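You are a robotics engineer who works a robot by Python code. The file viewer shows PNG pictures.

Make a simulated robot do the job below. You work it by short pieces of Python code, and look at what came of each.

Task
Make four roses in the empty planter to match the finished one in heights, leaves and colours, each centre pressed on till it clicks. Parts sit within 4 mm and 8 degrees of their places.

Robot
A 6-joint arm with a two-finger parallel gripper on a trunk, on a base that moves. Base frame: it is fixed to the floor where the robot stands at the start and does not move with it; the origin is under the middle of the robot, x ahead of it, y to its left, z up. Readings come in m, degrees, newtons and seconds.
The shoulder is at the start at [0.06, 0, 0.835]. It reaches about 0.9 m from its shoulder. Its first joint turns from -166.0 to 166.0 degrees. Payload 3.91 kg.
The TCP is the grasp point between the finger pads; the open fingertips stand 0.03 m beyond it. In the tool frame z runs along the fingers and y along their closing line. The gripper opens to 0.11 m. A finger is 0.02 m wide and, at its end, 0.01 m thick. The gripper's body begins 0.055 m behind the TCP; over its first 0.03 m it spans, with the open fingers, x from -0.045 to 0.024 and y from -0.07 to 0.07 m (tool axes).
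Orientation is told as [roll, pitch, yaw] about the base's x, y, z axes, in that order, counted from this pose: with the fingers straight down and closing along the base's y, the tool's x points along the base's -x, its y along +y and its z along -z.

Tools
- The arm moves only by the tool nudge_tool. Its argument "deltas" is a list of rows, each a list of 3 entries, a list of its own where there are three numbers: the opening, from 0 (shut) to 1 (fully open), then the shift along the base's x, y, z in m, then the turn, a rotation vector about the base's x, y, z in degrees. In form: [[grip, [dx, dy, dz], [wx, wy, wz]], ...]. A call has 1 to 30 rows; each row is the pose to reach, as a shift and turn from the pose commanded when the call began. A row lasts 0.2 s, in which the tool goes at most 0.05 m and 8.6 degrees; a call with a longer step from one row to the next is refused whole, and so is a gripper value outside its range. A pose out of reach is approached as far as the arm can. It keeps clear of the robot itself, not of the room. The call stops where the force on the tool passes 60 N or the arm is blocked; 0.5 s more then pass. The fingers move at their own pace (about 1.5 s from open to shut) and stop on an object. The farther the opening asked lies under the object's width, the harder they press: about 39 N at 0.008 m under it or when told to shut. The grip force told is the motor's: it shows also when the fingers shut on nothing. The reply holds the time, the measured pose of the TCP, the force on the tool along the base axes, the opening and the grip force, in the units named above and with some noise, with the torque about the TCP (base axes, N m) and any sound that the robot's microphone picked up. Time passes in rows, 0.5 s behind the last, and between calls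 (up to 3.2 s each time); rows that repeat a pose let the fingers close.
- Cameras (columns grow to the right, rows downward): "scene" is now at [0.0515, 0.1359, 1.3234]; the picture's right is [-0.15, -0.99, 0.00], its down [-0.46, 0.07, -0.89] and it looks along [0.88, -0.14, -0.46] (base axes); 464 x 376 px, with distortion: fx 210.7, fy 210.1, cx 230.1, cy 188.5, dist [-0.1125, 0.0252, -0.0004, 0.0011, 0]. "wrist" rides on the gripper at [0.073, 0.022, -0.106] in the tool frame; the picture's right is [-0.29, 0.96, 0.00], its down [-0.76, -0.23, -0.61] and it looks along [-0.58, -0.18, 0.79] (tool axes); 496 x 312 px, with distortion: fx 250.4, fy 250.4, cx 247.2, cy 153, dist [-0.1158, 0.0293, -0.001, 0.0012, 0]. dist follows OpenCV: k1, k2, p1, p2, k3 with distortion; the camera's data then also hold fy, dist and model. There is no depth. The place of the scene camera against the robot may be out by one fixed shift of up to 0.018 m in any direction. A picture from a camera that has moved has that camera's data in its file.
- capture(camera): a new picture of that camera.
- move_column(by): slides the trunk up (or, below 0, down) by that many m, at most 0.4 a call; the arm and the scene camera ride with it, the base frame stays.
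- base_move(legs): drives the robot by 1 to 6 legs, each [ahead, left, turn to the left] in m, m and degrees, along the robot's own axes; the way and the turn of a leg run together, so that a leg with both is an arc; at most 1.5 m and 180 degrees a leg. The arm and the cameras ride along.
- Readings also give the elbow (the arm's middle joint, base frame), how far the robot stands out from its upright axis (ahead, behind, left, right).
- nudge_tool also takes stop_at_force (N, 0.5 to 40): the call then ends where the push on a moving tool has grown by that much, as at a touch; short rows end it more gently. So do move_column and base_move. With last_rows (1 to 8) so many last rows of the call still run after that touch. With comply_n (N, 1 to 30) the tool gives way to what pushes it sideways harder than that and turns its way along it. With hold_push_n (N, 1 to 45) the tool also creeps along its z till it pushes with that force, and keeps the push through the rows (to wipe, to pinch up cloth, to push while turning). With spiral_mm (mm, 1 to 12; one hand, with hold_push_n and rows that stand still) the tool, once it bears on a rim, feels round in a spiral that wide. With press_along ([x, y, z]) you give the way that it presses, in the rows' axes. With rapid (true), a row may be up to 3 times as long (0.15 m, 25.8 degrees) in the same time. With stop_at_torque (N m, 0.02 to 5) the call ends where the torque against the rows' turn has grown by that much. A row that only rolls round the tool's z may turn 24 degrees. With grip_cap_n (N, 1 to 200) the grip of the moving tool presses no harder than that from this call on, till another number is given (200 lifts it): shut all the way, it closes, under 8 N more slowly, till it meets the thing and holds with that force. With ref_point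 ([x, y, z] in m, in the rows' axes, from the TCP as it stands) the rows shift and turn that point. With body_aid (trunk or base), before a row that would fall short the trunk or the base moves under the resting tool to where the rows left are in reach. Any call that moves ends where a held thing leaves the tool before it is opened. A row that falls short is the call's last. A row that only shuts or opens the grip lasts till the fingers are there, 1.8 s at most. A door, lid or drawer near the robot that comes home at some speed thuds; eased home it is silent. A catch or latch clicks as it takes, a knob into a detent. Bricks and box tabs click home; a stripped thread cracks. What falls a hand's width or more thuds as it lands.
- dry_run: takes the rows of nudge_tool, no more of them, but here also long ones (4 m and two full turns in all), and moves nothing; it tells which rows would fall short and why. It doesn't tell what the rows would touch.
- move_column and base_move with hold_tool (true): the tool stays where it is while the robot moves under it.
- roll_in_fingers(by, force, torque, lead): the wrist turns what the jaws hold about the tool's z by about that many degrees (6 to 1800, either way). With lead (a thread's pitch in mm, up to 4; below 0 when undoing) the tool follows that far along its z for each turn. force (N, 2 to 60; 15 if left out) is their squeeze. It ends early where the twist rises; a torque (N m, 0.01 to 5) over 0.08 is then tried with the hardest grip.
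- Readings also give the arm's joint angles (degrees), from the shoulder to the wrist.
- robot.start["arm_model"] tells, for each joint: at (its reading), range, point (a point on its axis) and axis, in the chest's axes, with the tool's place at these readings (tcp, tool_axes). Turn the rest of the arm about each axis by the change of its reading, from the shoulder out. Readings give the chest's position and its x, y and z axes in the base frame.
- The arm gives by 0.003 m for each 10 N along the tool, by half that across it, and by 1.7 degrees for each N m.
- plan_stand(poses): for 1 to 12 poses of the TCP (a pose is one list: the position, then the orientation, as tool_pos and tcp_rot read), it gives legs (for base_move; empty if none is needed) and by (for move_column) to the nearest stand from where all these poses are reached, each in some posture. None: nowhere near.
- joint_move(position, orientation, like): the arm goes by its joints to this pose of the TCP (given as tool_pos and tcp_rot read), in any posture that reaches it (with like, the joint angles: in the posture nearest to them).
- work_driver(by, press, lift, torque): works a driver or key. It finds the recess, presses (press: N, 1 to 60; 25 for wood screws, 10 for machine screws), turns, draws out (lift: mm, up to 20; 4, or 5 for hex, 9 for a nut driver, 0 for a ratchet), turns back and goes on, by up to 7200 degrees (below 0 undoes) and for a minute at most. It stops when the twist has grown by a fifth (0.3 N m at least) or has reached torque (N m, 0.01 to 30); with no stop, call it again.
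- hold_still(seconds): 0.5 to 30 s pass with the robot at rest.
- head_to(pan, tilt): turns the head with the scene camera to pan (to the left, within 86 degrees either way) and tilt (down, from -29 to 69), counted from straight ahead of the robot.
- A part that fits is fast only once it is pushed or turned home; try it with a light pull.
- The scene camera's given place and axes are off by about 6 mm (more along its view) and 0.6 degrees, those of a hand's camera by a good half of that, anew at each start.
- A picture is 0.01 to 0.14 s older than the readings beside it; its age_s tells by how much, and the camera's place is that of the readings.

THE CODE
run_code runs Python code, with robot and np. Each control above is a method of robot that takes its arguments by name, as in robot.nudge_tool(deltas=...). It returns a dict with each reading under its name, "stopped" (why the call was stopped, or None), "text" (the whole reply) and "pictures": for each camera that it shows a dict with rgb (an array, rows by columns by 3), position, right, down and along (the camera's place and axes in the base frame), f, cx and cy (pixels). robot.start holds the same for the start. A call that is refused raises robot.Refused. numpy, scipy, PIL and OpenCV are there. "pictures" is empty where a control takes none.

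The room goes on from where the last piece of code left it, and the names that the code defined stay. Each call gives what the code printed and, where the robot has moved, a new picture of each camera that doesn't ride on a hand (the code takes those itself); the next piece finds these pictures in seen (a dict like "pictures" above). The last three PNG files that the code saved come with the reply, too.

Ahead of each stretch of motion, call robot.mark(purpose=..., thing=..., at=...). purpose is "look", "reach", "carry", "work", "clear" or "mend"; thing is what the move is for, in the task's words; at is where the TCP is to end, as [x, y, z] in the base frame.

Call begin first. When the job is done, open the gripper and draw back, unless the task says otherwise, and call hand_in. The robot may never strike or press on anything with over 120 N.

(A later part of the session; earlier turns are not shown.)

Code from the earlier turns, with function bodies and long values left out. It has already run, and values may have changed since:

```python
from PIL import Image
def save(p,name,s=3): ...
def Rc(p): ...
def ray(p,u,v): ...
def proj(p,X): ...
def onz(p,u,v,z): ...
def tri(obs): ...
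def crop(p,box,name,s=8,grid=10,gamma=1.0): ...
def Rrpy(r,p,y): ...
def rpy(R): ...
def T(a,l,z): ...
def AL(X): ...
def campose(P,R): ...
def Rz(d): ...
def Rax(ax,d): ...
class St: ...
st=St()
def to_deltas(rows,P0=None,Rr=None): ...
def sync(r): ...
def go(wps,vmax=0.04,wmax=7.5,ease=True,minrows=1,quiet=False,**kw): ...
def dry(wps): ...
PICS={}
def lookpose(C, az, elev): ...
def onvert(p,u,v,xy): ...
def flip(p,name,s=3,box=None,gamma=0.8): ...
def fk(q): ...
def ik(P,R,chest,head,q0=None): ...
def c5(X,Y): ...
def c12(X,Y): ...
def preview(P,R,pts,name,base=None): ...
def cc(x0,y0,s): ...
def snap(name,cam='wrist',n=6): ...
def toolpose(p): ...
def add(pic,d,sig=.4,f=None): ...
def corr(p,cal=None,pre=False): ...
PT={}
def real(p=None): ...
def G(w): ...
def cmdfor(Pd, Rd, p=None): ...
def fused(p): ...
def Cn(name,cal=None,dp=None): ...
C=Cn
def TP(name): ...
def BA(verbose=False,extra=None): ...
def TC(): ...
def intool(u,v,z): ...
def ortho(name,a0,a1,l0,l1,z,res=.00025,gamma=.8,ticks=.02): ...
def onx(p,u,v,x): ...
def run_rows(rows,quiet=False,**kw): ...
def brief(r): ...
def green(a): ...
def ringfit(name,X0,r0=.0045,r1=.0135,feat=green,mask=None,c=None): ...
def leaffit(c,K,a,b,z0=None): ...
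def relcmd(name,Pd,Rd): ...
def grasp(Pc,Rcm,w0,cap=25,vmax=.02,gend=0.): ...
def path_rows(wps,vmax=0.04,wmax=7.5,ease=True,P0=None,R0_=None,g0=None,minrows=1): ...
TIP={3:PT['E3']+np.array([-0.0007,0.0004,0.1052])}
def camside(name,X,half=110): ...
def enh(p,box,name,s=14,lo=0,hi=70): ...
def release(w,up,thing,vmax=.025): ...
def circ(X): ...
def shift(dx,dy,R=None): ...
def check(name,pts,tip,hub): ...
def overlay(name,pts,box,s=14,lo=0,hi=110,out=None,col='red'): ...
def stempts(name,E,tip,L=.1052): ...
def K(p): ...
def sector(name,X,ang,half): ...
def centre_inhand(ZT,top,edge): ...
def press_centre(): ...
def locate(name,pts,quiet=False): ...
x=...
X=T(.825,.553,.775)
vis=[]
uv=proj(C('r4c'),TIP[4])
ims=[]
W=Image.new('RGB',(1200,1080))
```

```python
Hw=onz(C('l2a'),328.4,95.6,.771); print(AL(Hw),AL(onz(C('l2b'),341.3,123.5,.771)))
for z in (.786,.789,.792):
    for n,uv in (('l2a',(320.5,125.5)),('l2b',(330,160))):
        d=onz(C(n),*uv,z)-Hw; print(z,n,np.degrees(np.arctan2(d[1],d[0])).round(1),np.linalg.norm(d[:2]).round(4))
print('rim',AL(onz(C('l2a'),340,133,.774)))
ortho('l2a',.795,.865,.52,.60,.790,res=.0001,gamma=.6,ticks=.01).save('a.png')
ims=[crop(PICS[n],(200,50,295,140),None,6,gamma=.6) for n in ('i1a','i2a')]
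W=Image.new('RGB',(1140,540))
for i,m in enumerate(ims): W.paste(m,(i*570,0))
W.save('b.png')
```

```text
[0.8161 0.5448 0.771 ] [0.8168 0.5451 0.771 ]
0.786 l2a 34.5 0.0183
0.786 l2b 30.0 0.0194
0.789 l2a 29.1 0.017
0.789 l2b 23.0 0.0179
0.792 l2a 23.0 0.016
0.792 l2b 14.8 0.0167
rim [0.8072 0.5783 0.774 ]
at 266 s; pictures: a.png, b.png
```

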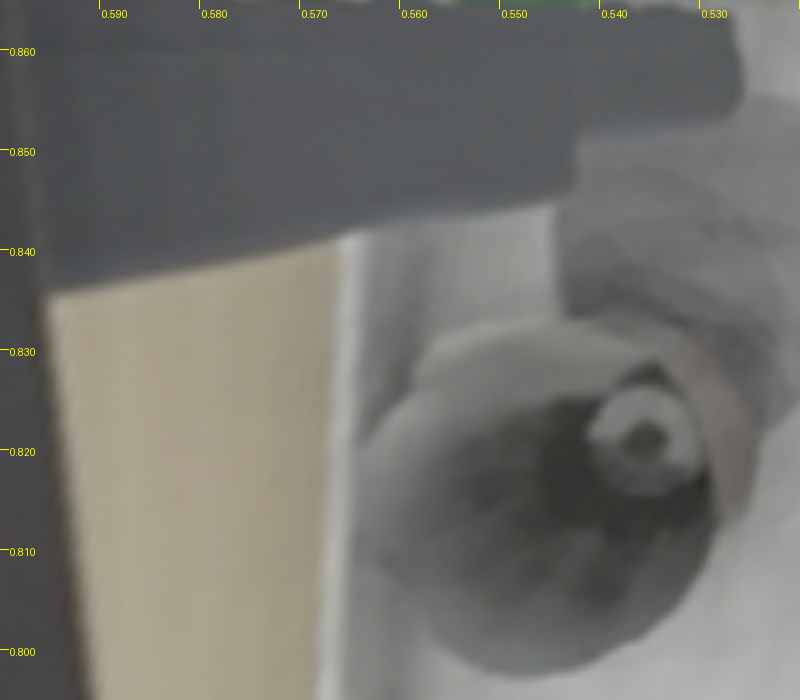

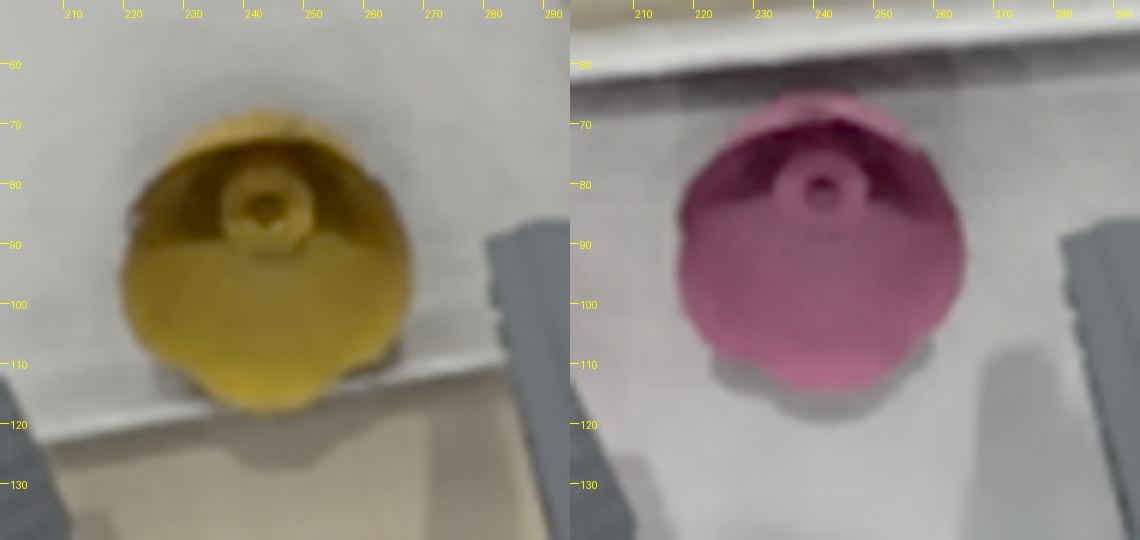

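```python
for n,h,ns in (('i1a',(243.4,83.8),[(230,110.5),(256.5,111)]),('i2a',(241.2,81),[(230,108.5),(255.5,107)])):
    H_=onz(C(n),*h,.771)
    for z in (.787,.789,.791):
        print(n,z,[(np.degrees(np.arctan2(*(onz(C(n),*q,z)-H_)[1::-1])).round(1),np.linalg.norm((onz(C(n),*q,z)-H_)[:2]).round(4)) for q in ns],rpy(PICS[n]['cmd'][1]))
print(AL(st.P),rpy(st.R))
```

```text
i1a 0.787 [(np.float64(-71.9), np.float64(0.0181)), (np.float64(-4.6), np.float64(0.0185))] [  0.   0. -21.]
i1a 0.789 [(np.float64(-73.5), np.float64(0.0171)), (np.float64(-2.9), np.float64(0.0176))] [  0.   0. -21.]
i1a 0.791 [(np.float64(-75.2), np.float64(0.0162)), (np.float64(-1.0), np.float64(0.0167))] [  0.   0. -21.]
i2a 0.787 [(np.float64(-60.1), np.float64(0.0181)), (np.float64(5.4), np.float64(0.0185))] [  0.   0. -15.]
i2a 0.789 [(np.float64(-61.2), np.float64(0.0171)), (np.float64(7.3), np.float64(0.0176))] [  0.   0. -15.]
i2a 0.791 [(np.float64(-62.5), np.float64(0.0161)), (np.float64(9.4), np.float64(0.0168))] [  0.   0. -15.]
[ 0.8437 -0.1235  1.0364] [  0.    0.  -23.5]
at 266 s; pictures: none, as the robot has not moved
```

```python
Hw=(Hw+onz(C('l2b'),341.3,123.5,.771))/2; PT['h_iw']=Hw
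Ri=Rrpy(0,0,8)
wps=[(T(.83,.10,1.025),Rrpy(0,0,-14),G(.06)),(T(.82,.30,.98),Rrpy(0,0,-4),G(.05)),(T(.817,.49,.90),Rrpy(0,0,6),None),(np.r_[Hw[:2],.85],Ri,None)]
print(dry(wps))
robot.mark(purpose='reach',thing='white inner petals',at=list(np.r_[Hw[:2],.812]))
go(wps)
snap('i3a'); crop(PICS['i3a'],(195,45,300,140),'a.png',10,gamma=.7); crop(PICS['i3a'],(0,0,496,312),'b.png',2,0)
print(proj(C('i3a'),Hw),TP('i3a')[0]-st.P)
```

```text
every row is in reach
{'t': 270.2, 'tool_pos': [0.9688, 0.1678, 0.8492], 'tcp_rot': [0.0, 0.2, 7.5], 'ft_force': [-0.7, 0.1, 0.1], 'moment': [-0.02, -0.03, 0.0], 'width': 0.0499, 'gripper_force': 0.1}
[241.8271  83.7106] [ 0.0016  0.0022 -0.001 ]
at 270 s; pictures: scene, a.png, b.png
```

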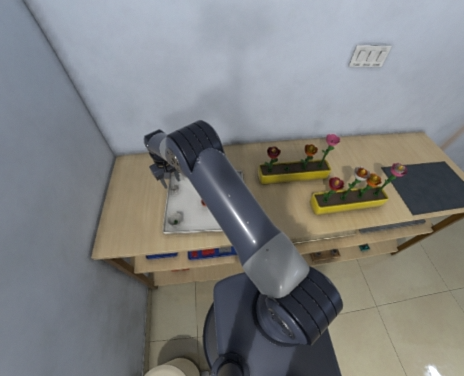

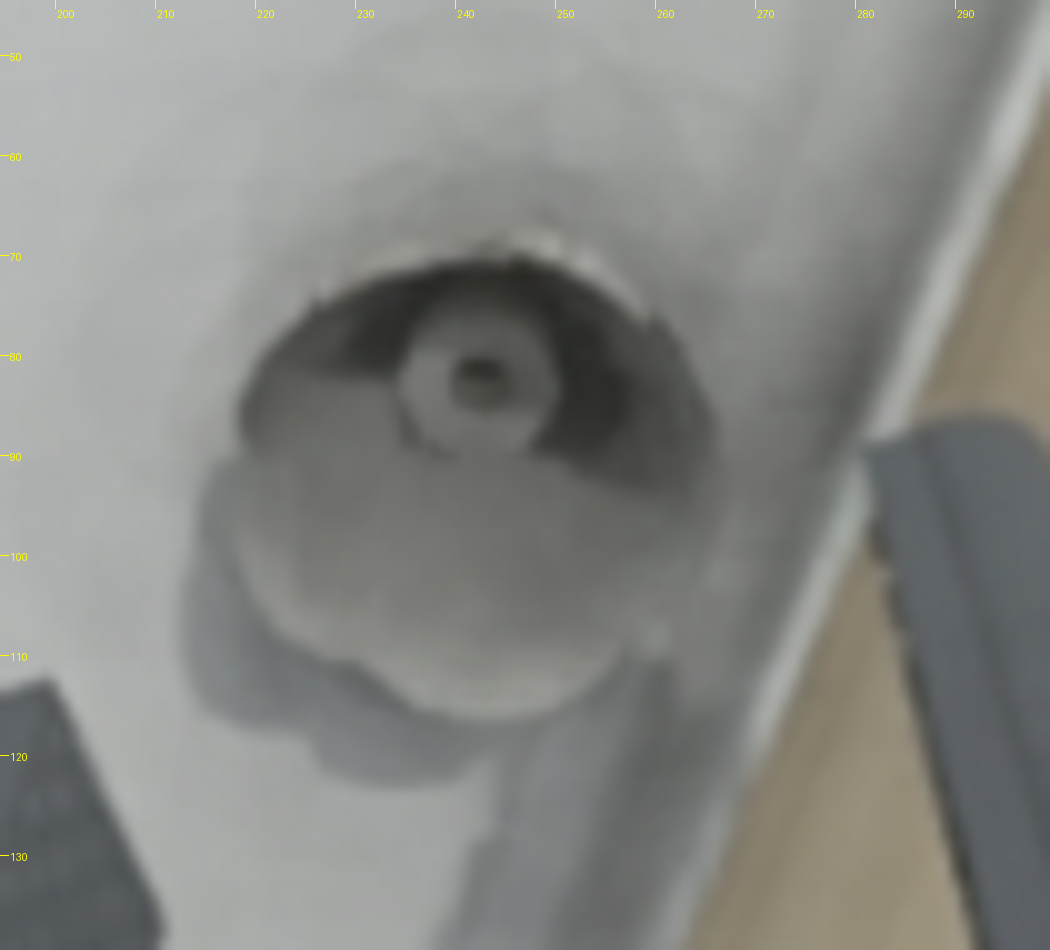

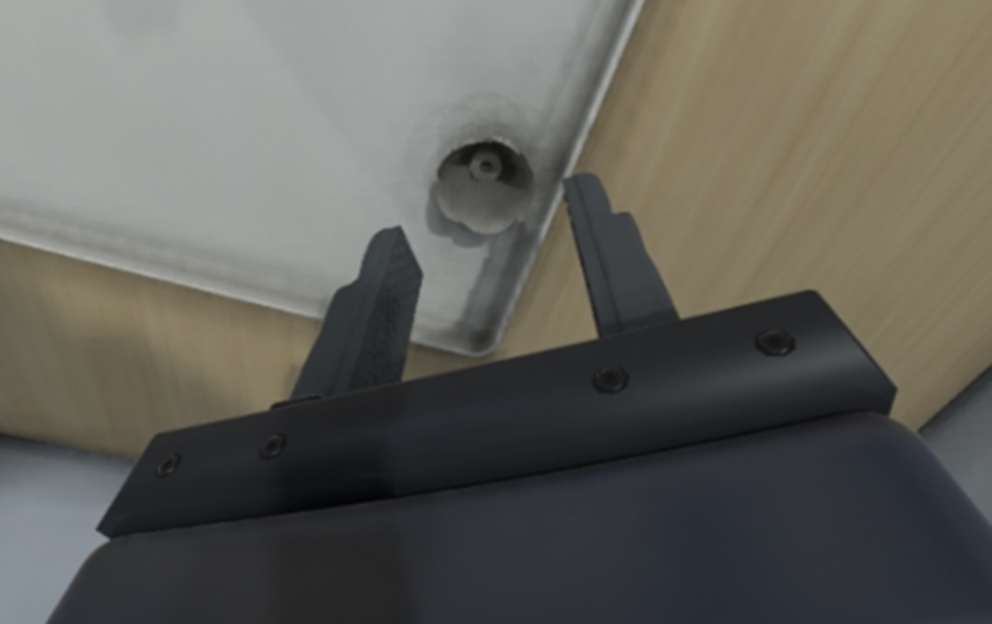

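```python
H_=onz(C('i3a'),242.4,82.7,.771); P,R=TP('i3a'); t=R.T@(H_-P); print(t, AL(H_))
for q in ((230,110.5),(257,109.5)):
    d=onz(C('i3a'),*q,.789)-H_; print(np.degrees(np.arctan2(d[1],d[0])))
d=(H_-P); d[2]=0
Pg=np.r_[(st.P+d*.85)[:2],.812]
go([(Pg+[0,0,.016],None,None,.012),(Pg,None,None,.008)],stop_at_force=4)
snap('i3b'); crop(PICS['i3b'],(185,55,305,165),'a.png',9,gamma=.7); print(TP('i3b')[0]-st.P, TP('i3b')[0]-H_)
```

```text
[ 0.0023 -0.0013  0.078 ] [0.8156 0.5452 0.771 ]
-40.90030869823189
29.244565999333002
{'t': 273.0, 'tool_pos': [0.9656, 0.1623, 0.8119], 'tcp_rot': [0.0, 0.2, 7.5], 'ft_force': [-0.1, -0.5, 0.3], 'moment': [0.01, 0.01, -0.03], 'width': 0.0499, 'gripper_force': 0.1}
[-0.     -0.0018 -0.0007] [-0.0012 -0.0037  0.0403]
at 273 s; pictures: scene, a.png
```

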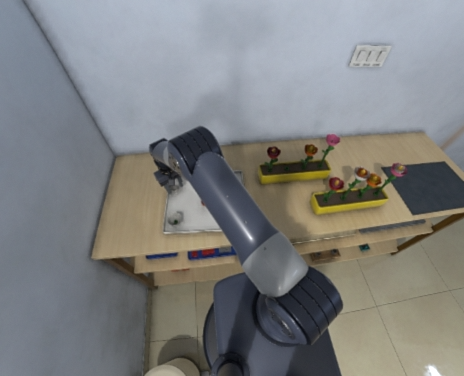

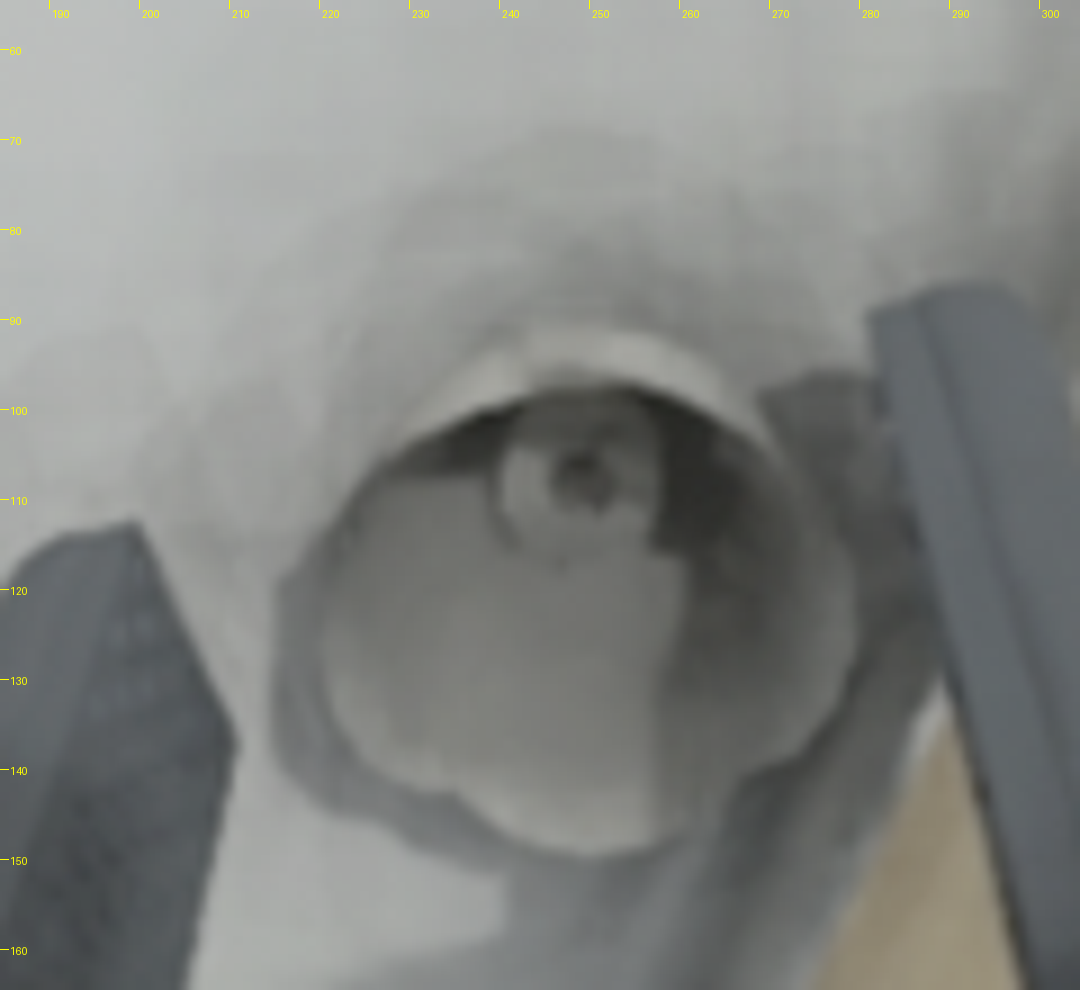

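```python
t=intool(249,108,.0403); print(t)
Pn=st.P+shift(t[0]*.5,t[1]*.5)
run_rows([(Pn,st.R,G(.046)),(Pn,st.R,G(.044))],grip_cap_n=7.5)
snap('i3c'); crop(PICS['i3c'],(185,55,305,165),'a.png',9,gamma=.7); print(TP('i3c')[0]-st.P, TP('i3c')[0]-H_)
```

```text
[-0.0018  0.0028  0.0403]
{'t': 273.7, 'tool_pos': [0.9676, 0.1646, 0.8114], 'tcp_rot': [-0.1, 0.4, 8.0], 'ft_force': [0.8, 0.0, 0.1], 'moment': [-0.02, 0.02, 0.01], 'width': 0.0442, 'gripper_force': 0.1}
[ 0.0007 -0.0007 -0.0003] [ 0.0001 -0.0012  0.0407]
at 274 s; pictures: scene, a.png
```

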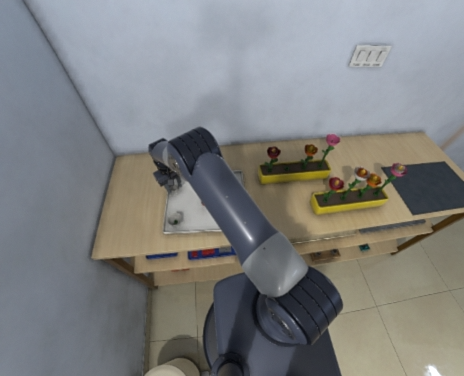

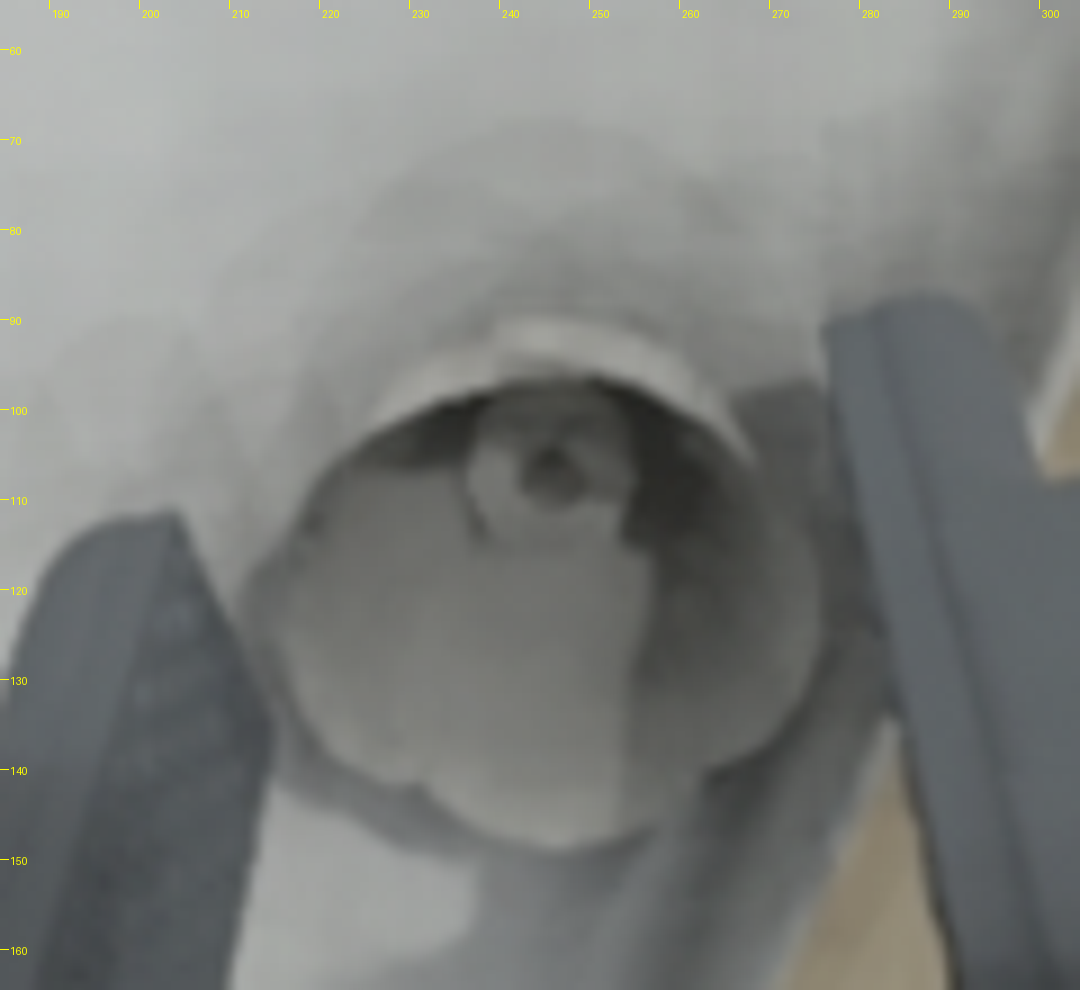

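```python
print(intool(245.7,107.4,.0403))
Pn=st.P+shift(-.0002,.0004)
run_rows([(Pn,st.R,G(w)) for w in (.039,.035,.031,.024)],grip_cap_n=7.5)
snap('i3d'); 
ims=[crop(PICS[n],(200,80,290,160),None,6,gamma=.7) for n in ('i3d','i2c')]
W=Image.new('RGB',(1080,480))
for i,m in enumerate(ims): W.paste(m,(i*540,0))
W.save('a.png'); print(PICS['i2c']['read'],TP('i3d')[0])
```

```text
[-0.0007  0.0009  0.0403]
{'t': 275.0, 'tool_pos': [0.9666, 0.1663, 0.8112], 'tcp_rot': [-0.1, 0.0, 7.9], 'ft_force': [0.2, -0.7, 1.5], 'moment': [-0.01, -0.02, 0.01], 'width': 0.0356, 'gripper_force': 9.0}
   ['mean force: [-0.07, 0.28, 0.09]']
([0.8192, -0.2384, 0.9765], [-0.4, -0.1, -21.0], 0.0358) [0.9664 0.1666 0.8109]
at 275 s; pictures: scene, a.png
```

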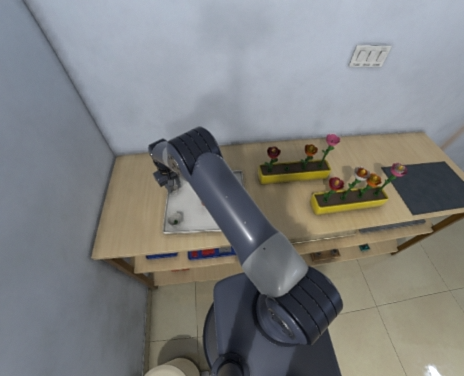

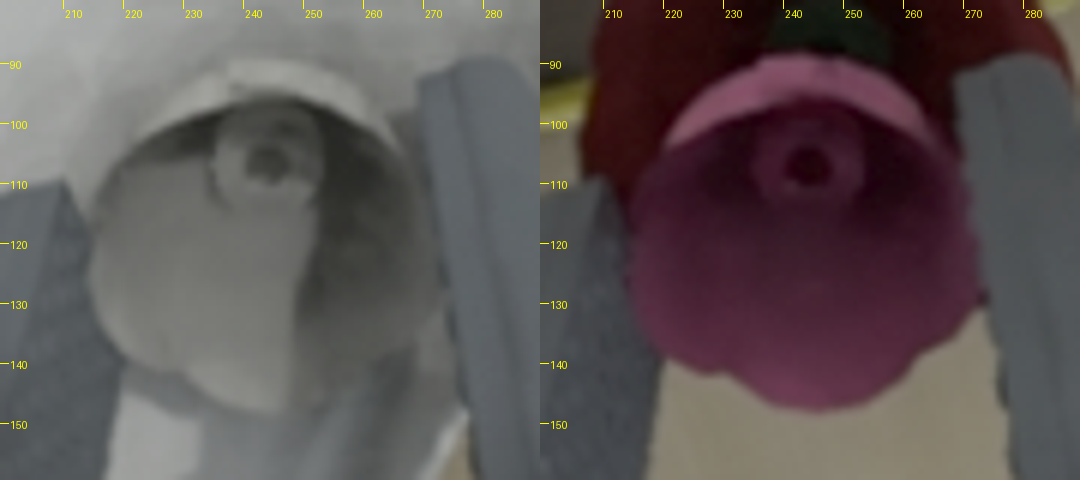

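```python
ZH=.0400; Rp=Rrpy(0,0,-18)
hub0=intool(244,106.6,ZH); print(hub0)
Ph=TIP[4]-Rp@np.r_[hub0[:2],0]; Ph[2]=TIP[4][2]+.004+ZH+.0085
wps=[(st.P+[0,0,.02],None,None,.015),(T(.817,.50,.91),Rrpy(0,0,6),None),(T(.83,.25,1.01),Rrpy(0,0,-6),None),(T(.84,-.02,1.04),Rrpy(0,0,-16),None),(np.r_[Ph[:2],1.04],Rp,None,.03),(Ph,None,None,.008)]
print(dry(wps))
robot.mark(purpose='carry',thing='white inner petals onto rose 4',at=list(np.r_[Ph[:2],1.0125]))
go(wps)
snap('i3e'); crop(PICS['i3e'],(195,20,300,160),'a.png',7,gamma=.7); crop(PICS['i3e'],(0,0,496,312),'b.png',2,0)
t=check('i3e',{'E4':(20,75),'E2':180},TIP[4],hub0)
```

```text
[0.0003 0.0001 0.04  ]
every row is in reach
{'t': 280.8, 'tool_pos': [0.7213, -0.457, 1.0247], 'tcp_rot': [0.0, -0.1, -17.9], 'ft_force': [-0.1, -0.3, -1.1], 'moment': [-0.02, 0.05, -0.01], 'width': 0.0356, 'gripper_force': 9.6}
   E4 [245.697   42.4702] [-1.8194 -0.1216] 0.0013
   E2 [379.0281  20.9464] [-0.7768 -0.1671] 0.0031
tip in tool [ 1.4585  0.0227 52.8322] off [ 1.1407 -0.0296] [  0.0706  -0.1175 -17.8354] real-cmd [ 0.9724 -0.3492  0.335 ]
at 281 s; pictures: scene, a.png, b.png
```

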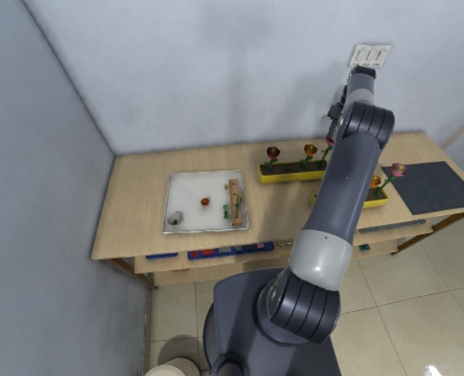

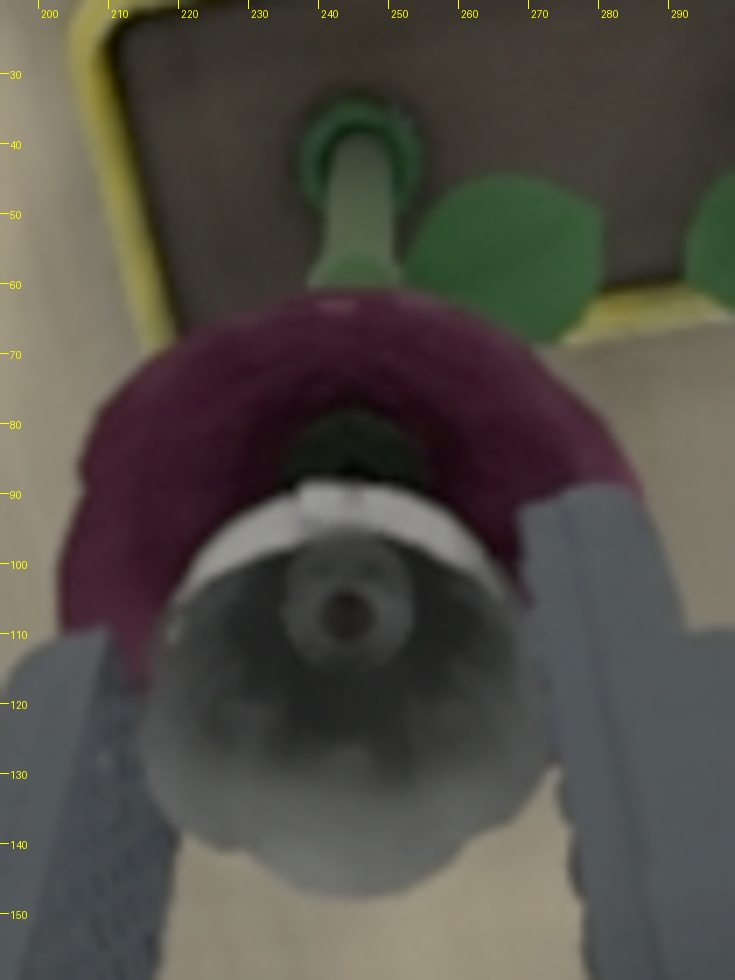

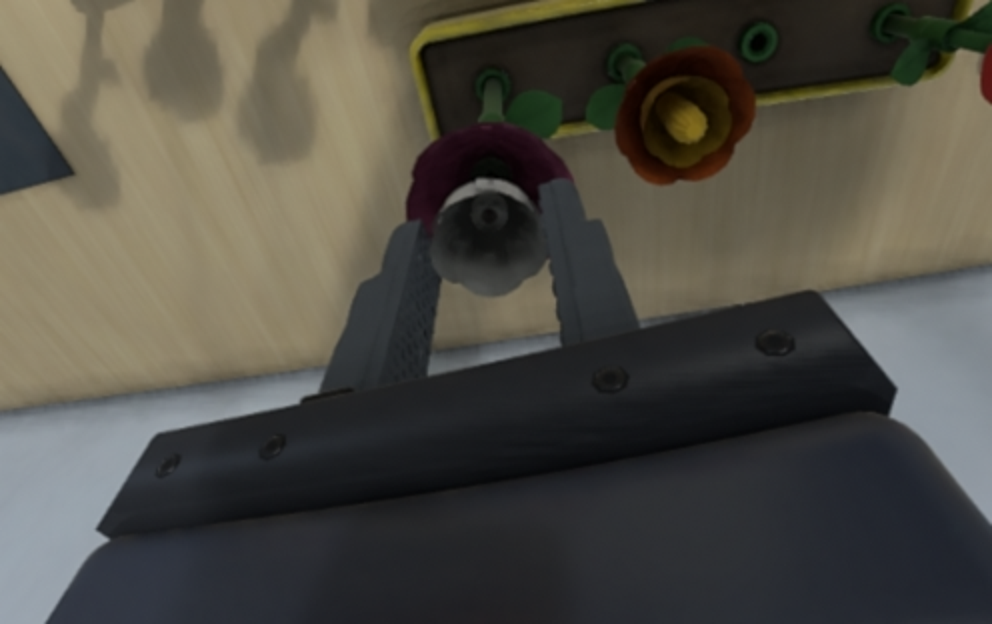

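```python
Pn=st.P+shift(.0007,0)-[0,0,.002]
go([(Pn,None,None,.002)],ease=False,stop_at_force=3.5)
t=check('i3f',{'E4':(20,75),'E2':180},TIP[4],hub0); crop(PICS['i3f'],(195,20,300,160),'a.png',7,gamma=.6)
```

```text
{'t': 281.5, 'tool_pos': [0.7201, -0.4575, 1.0241], 'tcp_rot': [0.0, -0.2, -17.9], 'ft_force': [-0.4, -0.2, 0.7], 'moment': [0.0, -0.01, 0.0], 'width': 0.0356, 'gripper_force': 9.6}
   E4 [246.0298  43.4755] [-0.3501 -0.1887] 0.0009
   E2 [379.3973  22.0475] [ 0.7773 -0.1465] 0.0033
tip in tool [-0.1327  0.1849 52.0492] off [-0.4505  0.1326] [  0.0911  -0.3011 -17.8147] real-cmd [-0.0889 -0.1989  1.5475]
at 282 s; pictures: scene, a.png
```

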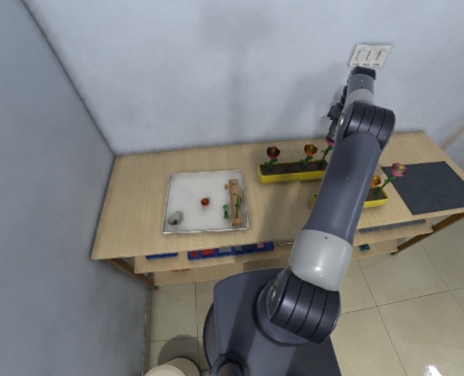

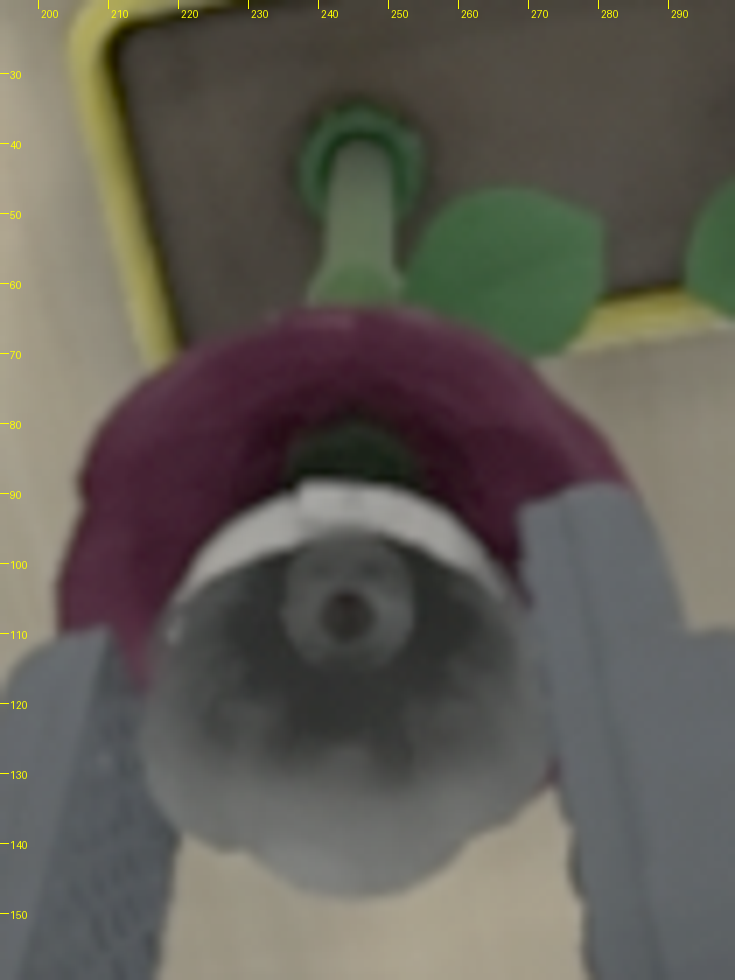

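```python
Pn=st.P+shift(-.0001,0)
go([(np.r_[Pn[:2],1.0118],None,None,.0014)],ease=False,stop_at_force=3.5)
t=check('i3g',{'E4':(20,75),'E2':180},TIP[4],hub0)
ims=[crop(PICS[n],(200,70,290,160),None,6,gamma=.6) for n in ('i3g','i2e')]
W=Image.new('RGB',(1080,540))
for i,m in enumerate(ims): W.paste(m,(i*540,0))
W.save('a.png'); print(TP('i2e')[0])
```

```text
{'t': 283.3, 'tool_pos': [0.7207, -0.4582, 1.0132], 'tcp_rot': [0.0, -0.1, -17.9], 'ft_force': [0.3, -1.1, 0.6], 'moment': [0.0, -0.01, -0.01], 'width': 0.0356, 'gripper_force': 8.8}
   E4 [245.8512  46.4095] [-0.3016 -0.8383] 0.0012
   E2 [382.9076  23.6561] [-0.2508 -0.629 ] 0.0045
tip in tool [-0.1108 -0.1506 41.5651] off [-0.4285 -0.2029] [  0.0891  -0.1769 -17.788 ] real-cmd [0.0832 0.1175 0.9029]
[ 0.8204 -0.2368  0.9622]
at 283 s; pictures: scene, a.png
```

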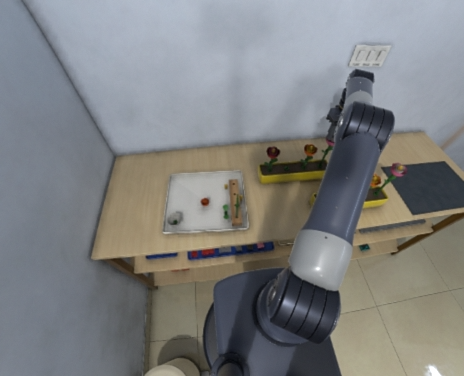

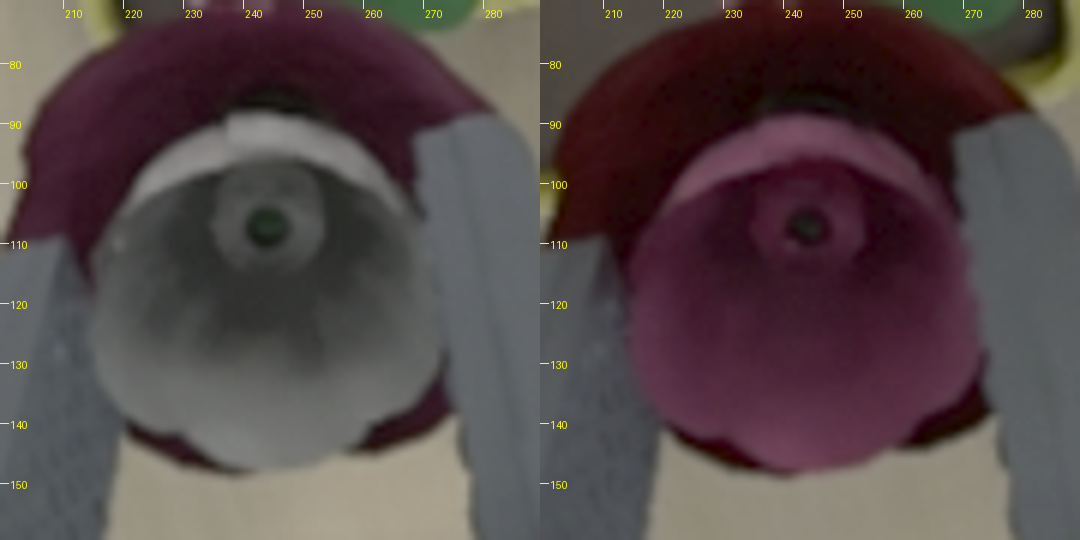

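```python
release(.046,.022,'white inner petals of rose 4')
snap('r4d'); locate('r4d',{'E4':(20,75),'E2':180})
ims=[overlay(n,stempts(n,PT[f'E{k}'],TIP[k],L=.1556 if k==4 else .1056)[-24:-12],(215,60,275,125),6,0,hi) for n,k,hi in (('r3d',3,90),('r1d',1,90),('r4d',4,140))]
W=Image.new('RGB',(sum(i.width for i in ims),ims[0].height)); x=0
for i in ims: W.paste(i,(x,0)); x+=i.width
W.save('a.png'); crop(PICS['r4d'],(190,20,300,140),'b.png',8,gamma=.7)
print([ (n,TP(n)[0][2],proj(C(n),TIP[k])) for n,k in (('r3d',3),('r1d',1),('r4d',4))])
```

```text
{'t': 284.7, 'tool_pos': [0.7216, -0.4564, 1.0343], 'tcp_rot': [0.0, -0.1, -17.9], 'ft_force': [0.8, 0.2, -0.3], 'moment': [-0.02, -0.01, 0.0], 'width': 0.0458, 'gripper_force': 0.1}
   E4 [245.2969  40.8036] [-1.3123  0.2939] 0.003
   E2 [374.5938  19.747 ] [-0.599  -0.2886] 0.0041
[('r3d', np.float64(0.9837687623970522), array([244.7181,  91.7243])), ('r1d', np.float64(0.9848369179953582), array([244.6346,  93.3352])), ('r4d', np.float64(1.0342107039413875), array([243.2849,  91.3154]))]
at 285 s; pictures: scene, a.png, b.png
```

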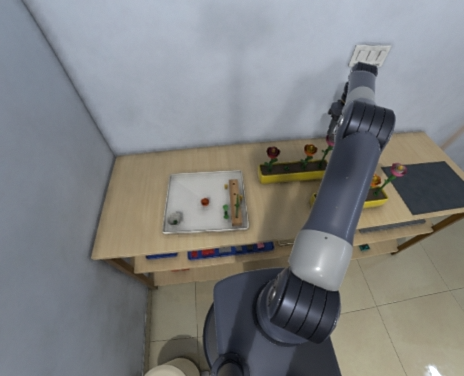

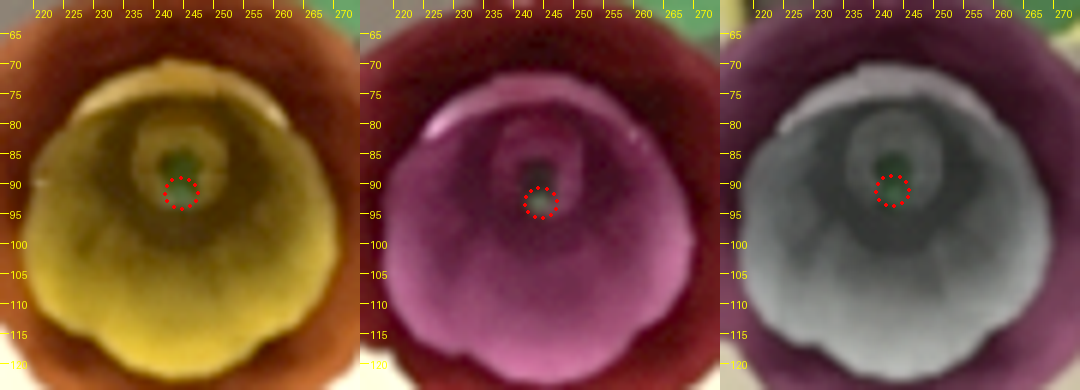

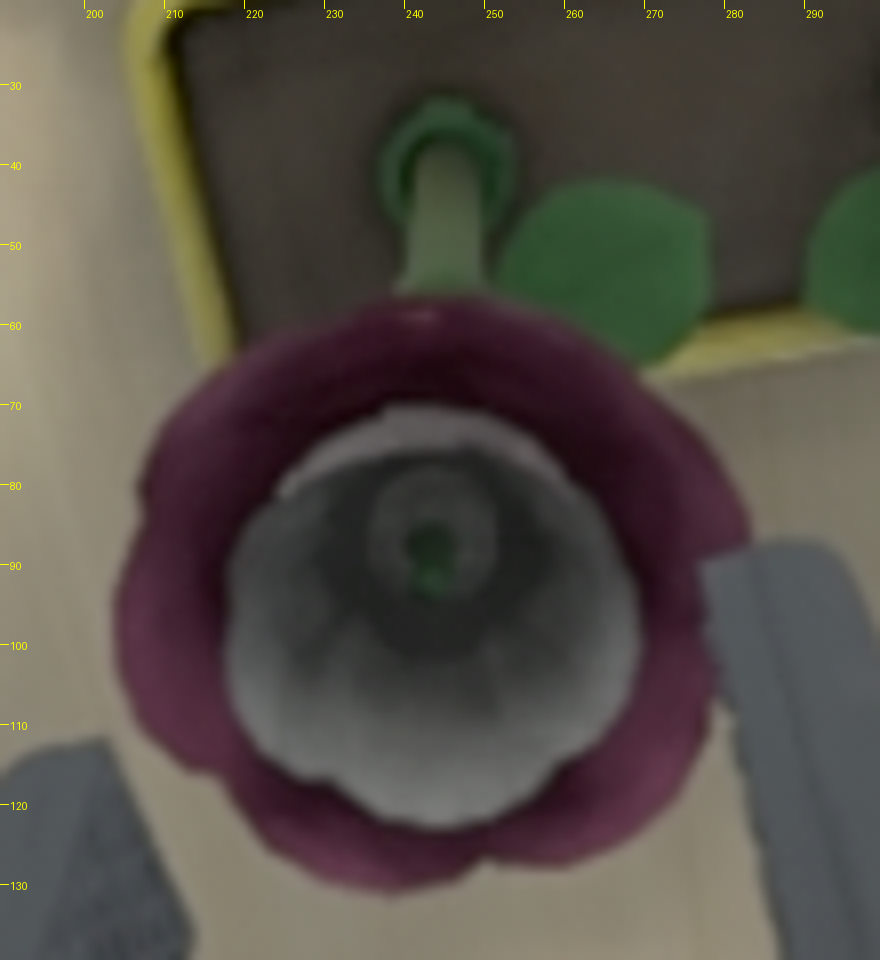

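```python
Rc_=Rrpy(0,0,63.4); K=PT['cMt'].copy()
Pa=np.r_[(K-Rc_@np.array([.002,0,0]))[:2],.845]; print(AL(Pa))
wps=[(T(.835,.08,1.025),Rrpy(0,0,18),G(.036)),(T(.815,.25,.95),Rrpy(0,0,50),G(.030)),(np.r_[Pa[:2],.875],Rc_,None),(Pa,None,None,.03)]
print(dry(wps))
robot.mark(purpose='reach',thing='centre for rose 4',at=list(np.r_[Pa[:2],.8118]))
go(wps)
snap('c3a'); crop(PICS['c3a'],(195,40,300,135),'a.png',10,gamma=.7); crop(PICS['c3a'],(0,0,496,312),'b.png',2,0)
print(proj(C('c3a'),K),TP('c3a')[0]-st.P)
```

```text
[0.8056 0.3174 0.845 ]
every row is in reach
{'t': 288.5, 'tool_pos': [0.8643, -0.0385, 0.8456], 'tcp_rot': [0.0, -0.1, 63.2], 'ft_force': [0.6, -0.6, 0.5], 'moment': [0.0, 0.04, -0.01], 'width': 0.0309, 'gripper_force': 0.1}
Traceback (most recent call last):
  File "code133", line 8, in <module>
    print(proj(C('c3a'),K),TP('c3a')[0]-st.P)
          ~~~~^^^^^^^^^^^^
  File "code2", line 13, in proj
    uv,_=cv2.projectPoints(Xc,np.zeros(3),np.zeros(3),K(p),np.array(p['dist'],float)); return uv[:,0].squeeze()
                                                      ~^^^
TypeError: 'numpy.ndarray' object is not callable
at 289 s; pictures: scene, a.png, b.png
```

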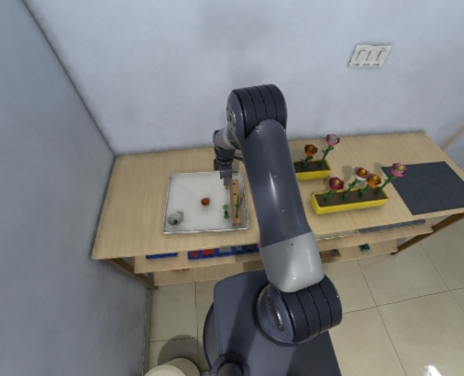

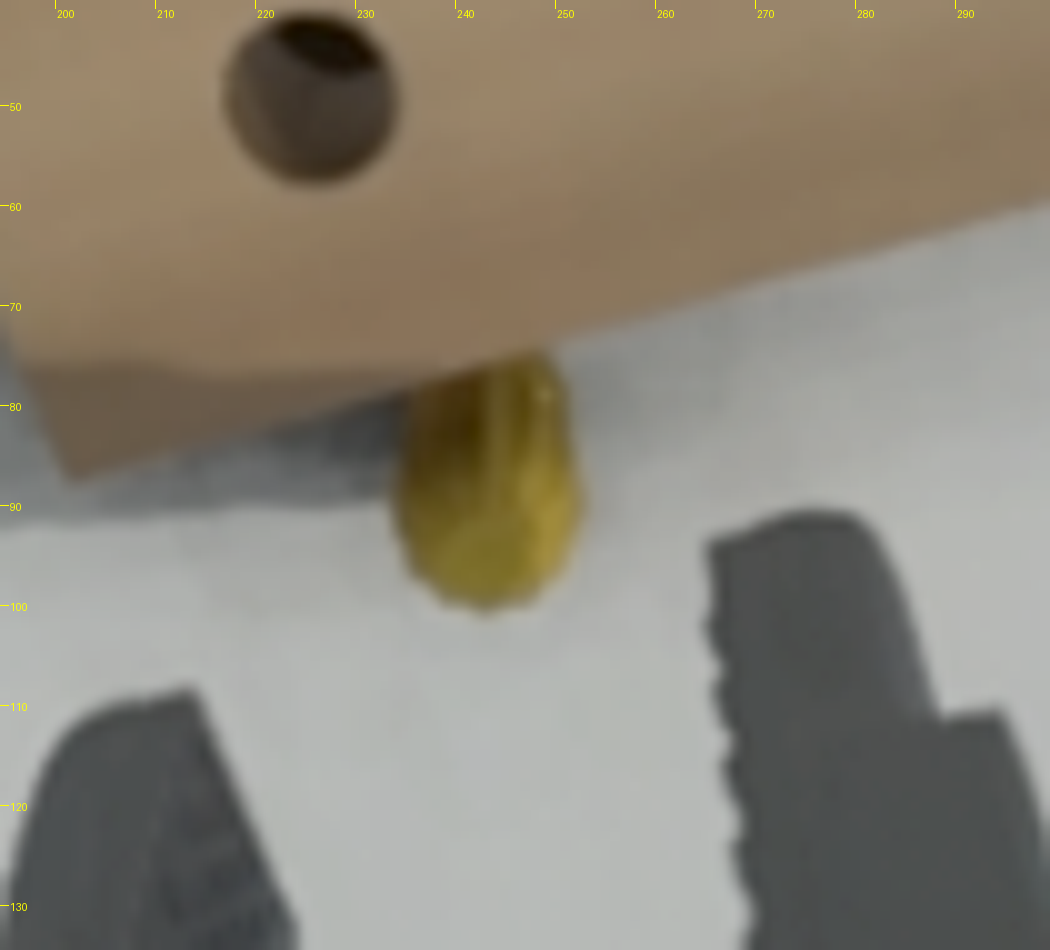

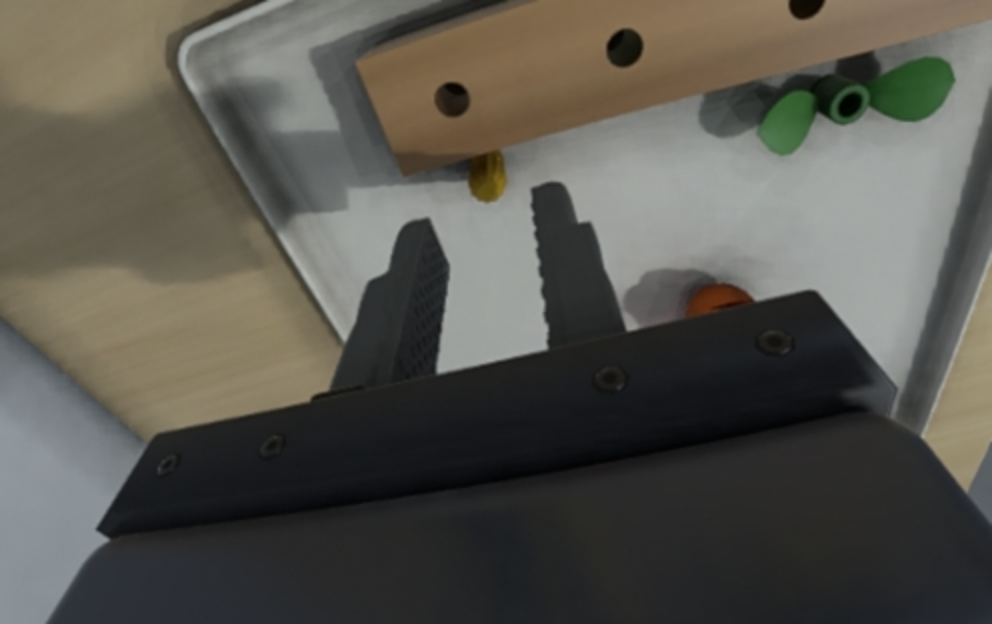

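```python
def K(p): return np.array([[p['f'],0,p['cx']],[0,p['fy'],p['cy']],[0,0,1.]])
cM=PT['cMt'].copy()
print(proj(C('c3a'),cM),TP('c3a')[0]-st.P, proj(C('c3a'),[PT['hc'],PT['b3'],PT['b2'],PT['k_lf3']]))
P,R=TP('c3a')
for uv in ((201.5,88),(250,73.8),(299,59.7)): print('edge',R.T@(onz(C('c3a'),*uv,.791)-P))
print('top',R.T@(onz(C('c3a'),243,94.6,.7903)-P))
ims=[crop(PICS[n],(220,65,270,115),None,7,gamma=.7) for n in ('c1a','c2a','c3a')]
W=Image.new('RGB',(1050,350))
for i,m in enumerate(ims): W.paste(m,(i*350,0))
W.save('a.png')
```

```text
[243.2366  95.8852] [-0.0008 -0.0005  0.0007] [[201.0003  89.7861]
 [225.2723  51.3578]
 [311.1135  25.9369]
 [422.949   53.9935]]
edge [ 0.0157 -0.0262  0.0547]
edge [0.0153 0.0087 0.0547]
edge [0.0154 0.0418 0.0547]
top [ 0.0021 -0.0004  0.0554]
at 289 s; pictures: a.png
```

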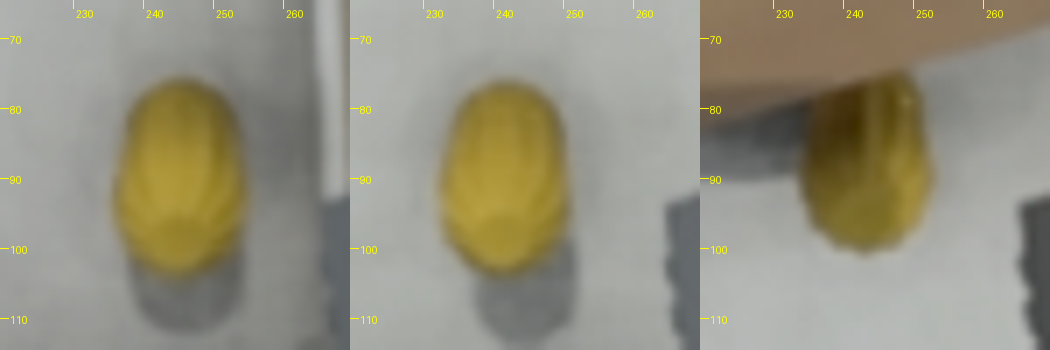

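```python
print('top',R.T@(onz(C('c3a'),243,96.4,.7903)-P))
Pg=np.r_[(st.P+shift(-.0003,-.0002))[:2],.8115]
go([(Pg+[0,0,.014],None,G(.027),.012),(Pg,None,G(.024),.006)],stop_at_force=4,grip_cap_n=7.5)
snap('c3b'); crop(PICS['c3b'],(205,65,290,145),'a.png',10,gamma=.7); print(TP('c3b')[0]-st.P,TP('c3b')[0])
```

```text
top [ 0.0008 -0.0008  0.0554]
{'t': 290.4, 'tool_pos': [0.8662, -0.0376, 0.8112], 'tcp_rot': [0.3, 0.1, 63.3], 'ft_force': [0.1, 0.2, -0.5], 'moment': [-0.03, 0.0, -0.01], 'width': 0.0241, 'gripper_force': 0.2}
[-0.0002 -0.0004 -0.0003] [ 0.8652 -0.0379  0.8112]
at 290 s; pictures: scene, a.png
```

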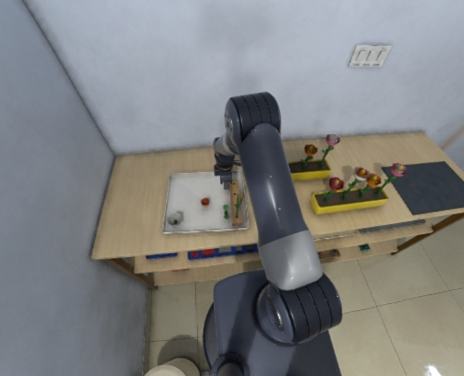

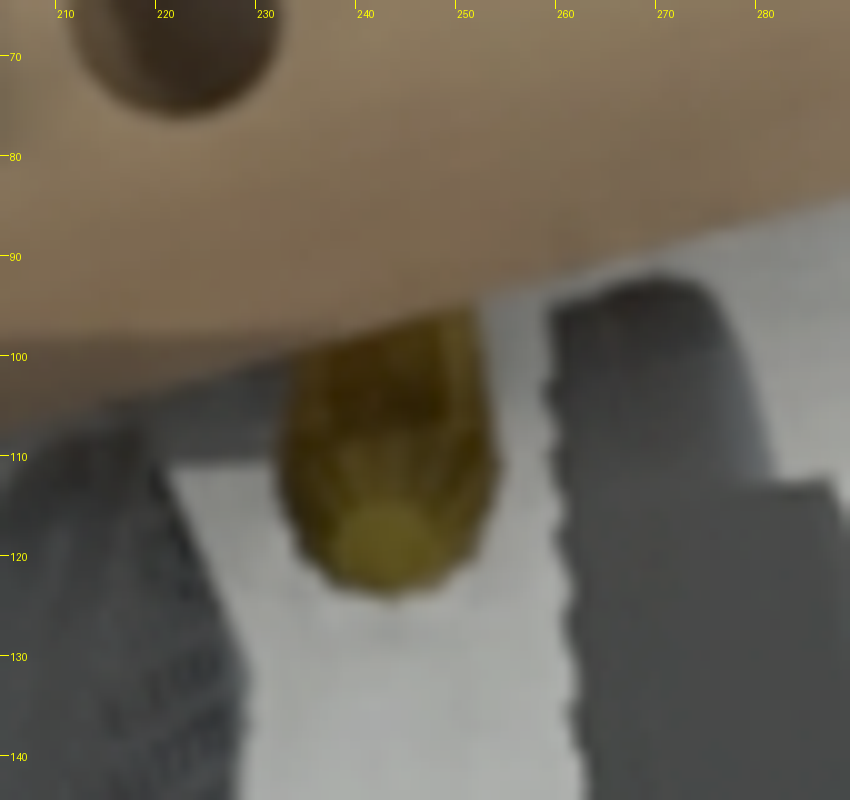

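```python
run_rows([(st.P,st.R,G(w)) for w in (.019,.015,.011,.005)],grip_cap_n=7.5)
snap('c3c'); 
ims=[crop(PICS[n],(215,80,275,135),None,9,gamma=.6) for n in ('c3c','c2c')]
W=Image.new('RGB',(1080,495))
for i,m in enumerate(ims): W.paste(m,(i*540,0))
W.save('a.png'); print(TP('c3c')[0],PICS['c2c']['read'])
```

```text
{'t': 291.6, 'tool_pos': [0.8666, -0.0376, 0.8125], 'tcp_rot': [-0.1, 0.3, 63.3], 'ft_force': [-0.3, -1.1, -0.9], 'moment': [0.04, -0.01, -0.01], 'width': 0.0128, 'gripper_force': 8.2}
   ['mean force: [-0.01, 0.09, 0.14]']
[ 0.8655 -0.0371  0.8122] ([0.8207, -0.2388, 0.976], [-0.3, -0.2, -21.0], 0.0129)
at 292 s; pictures: scene, a.png
```

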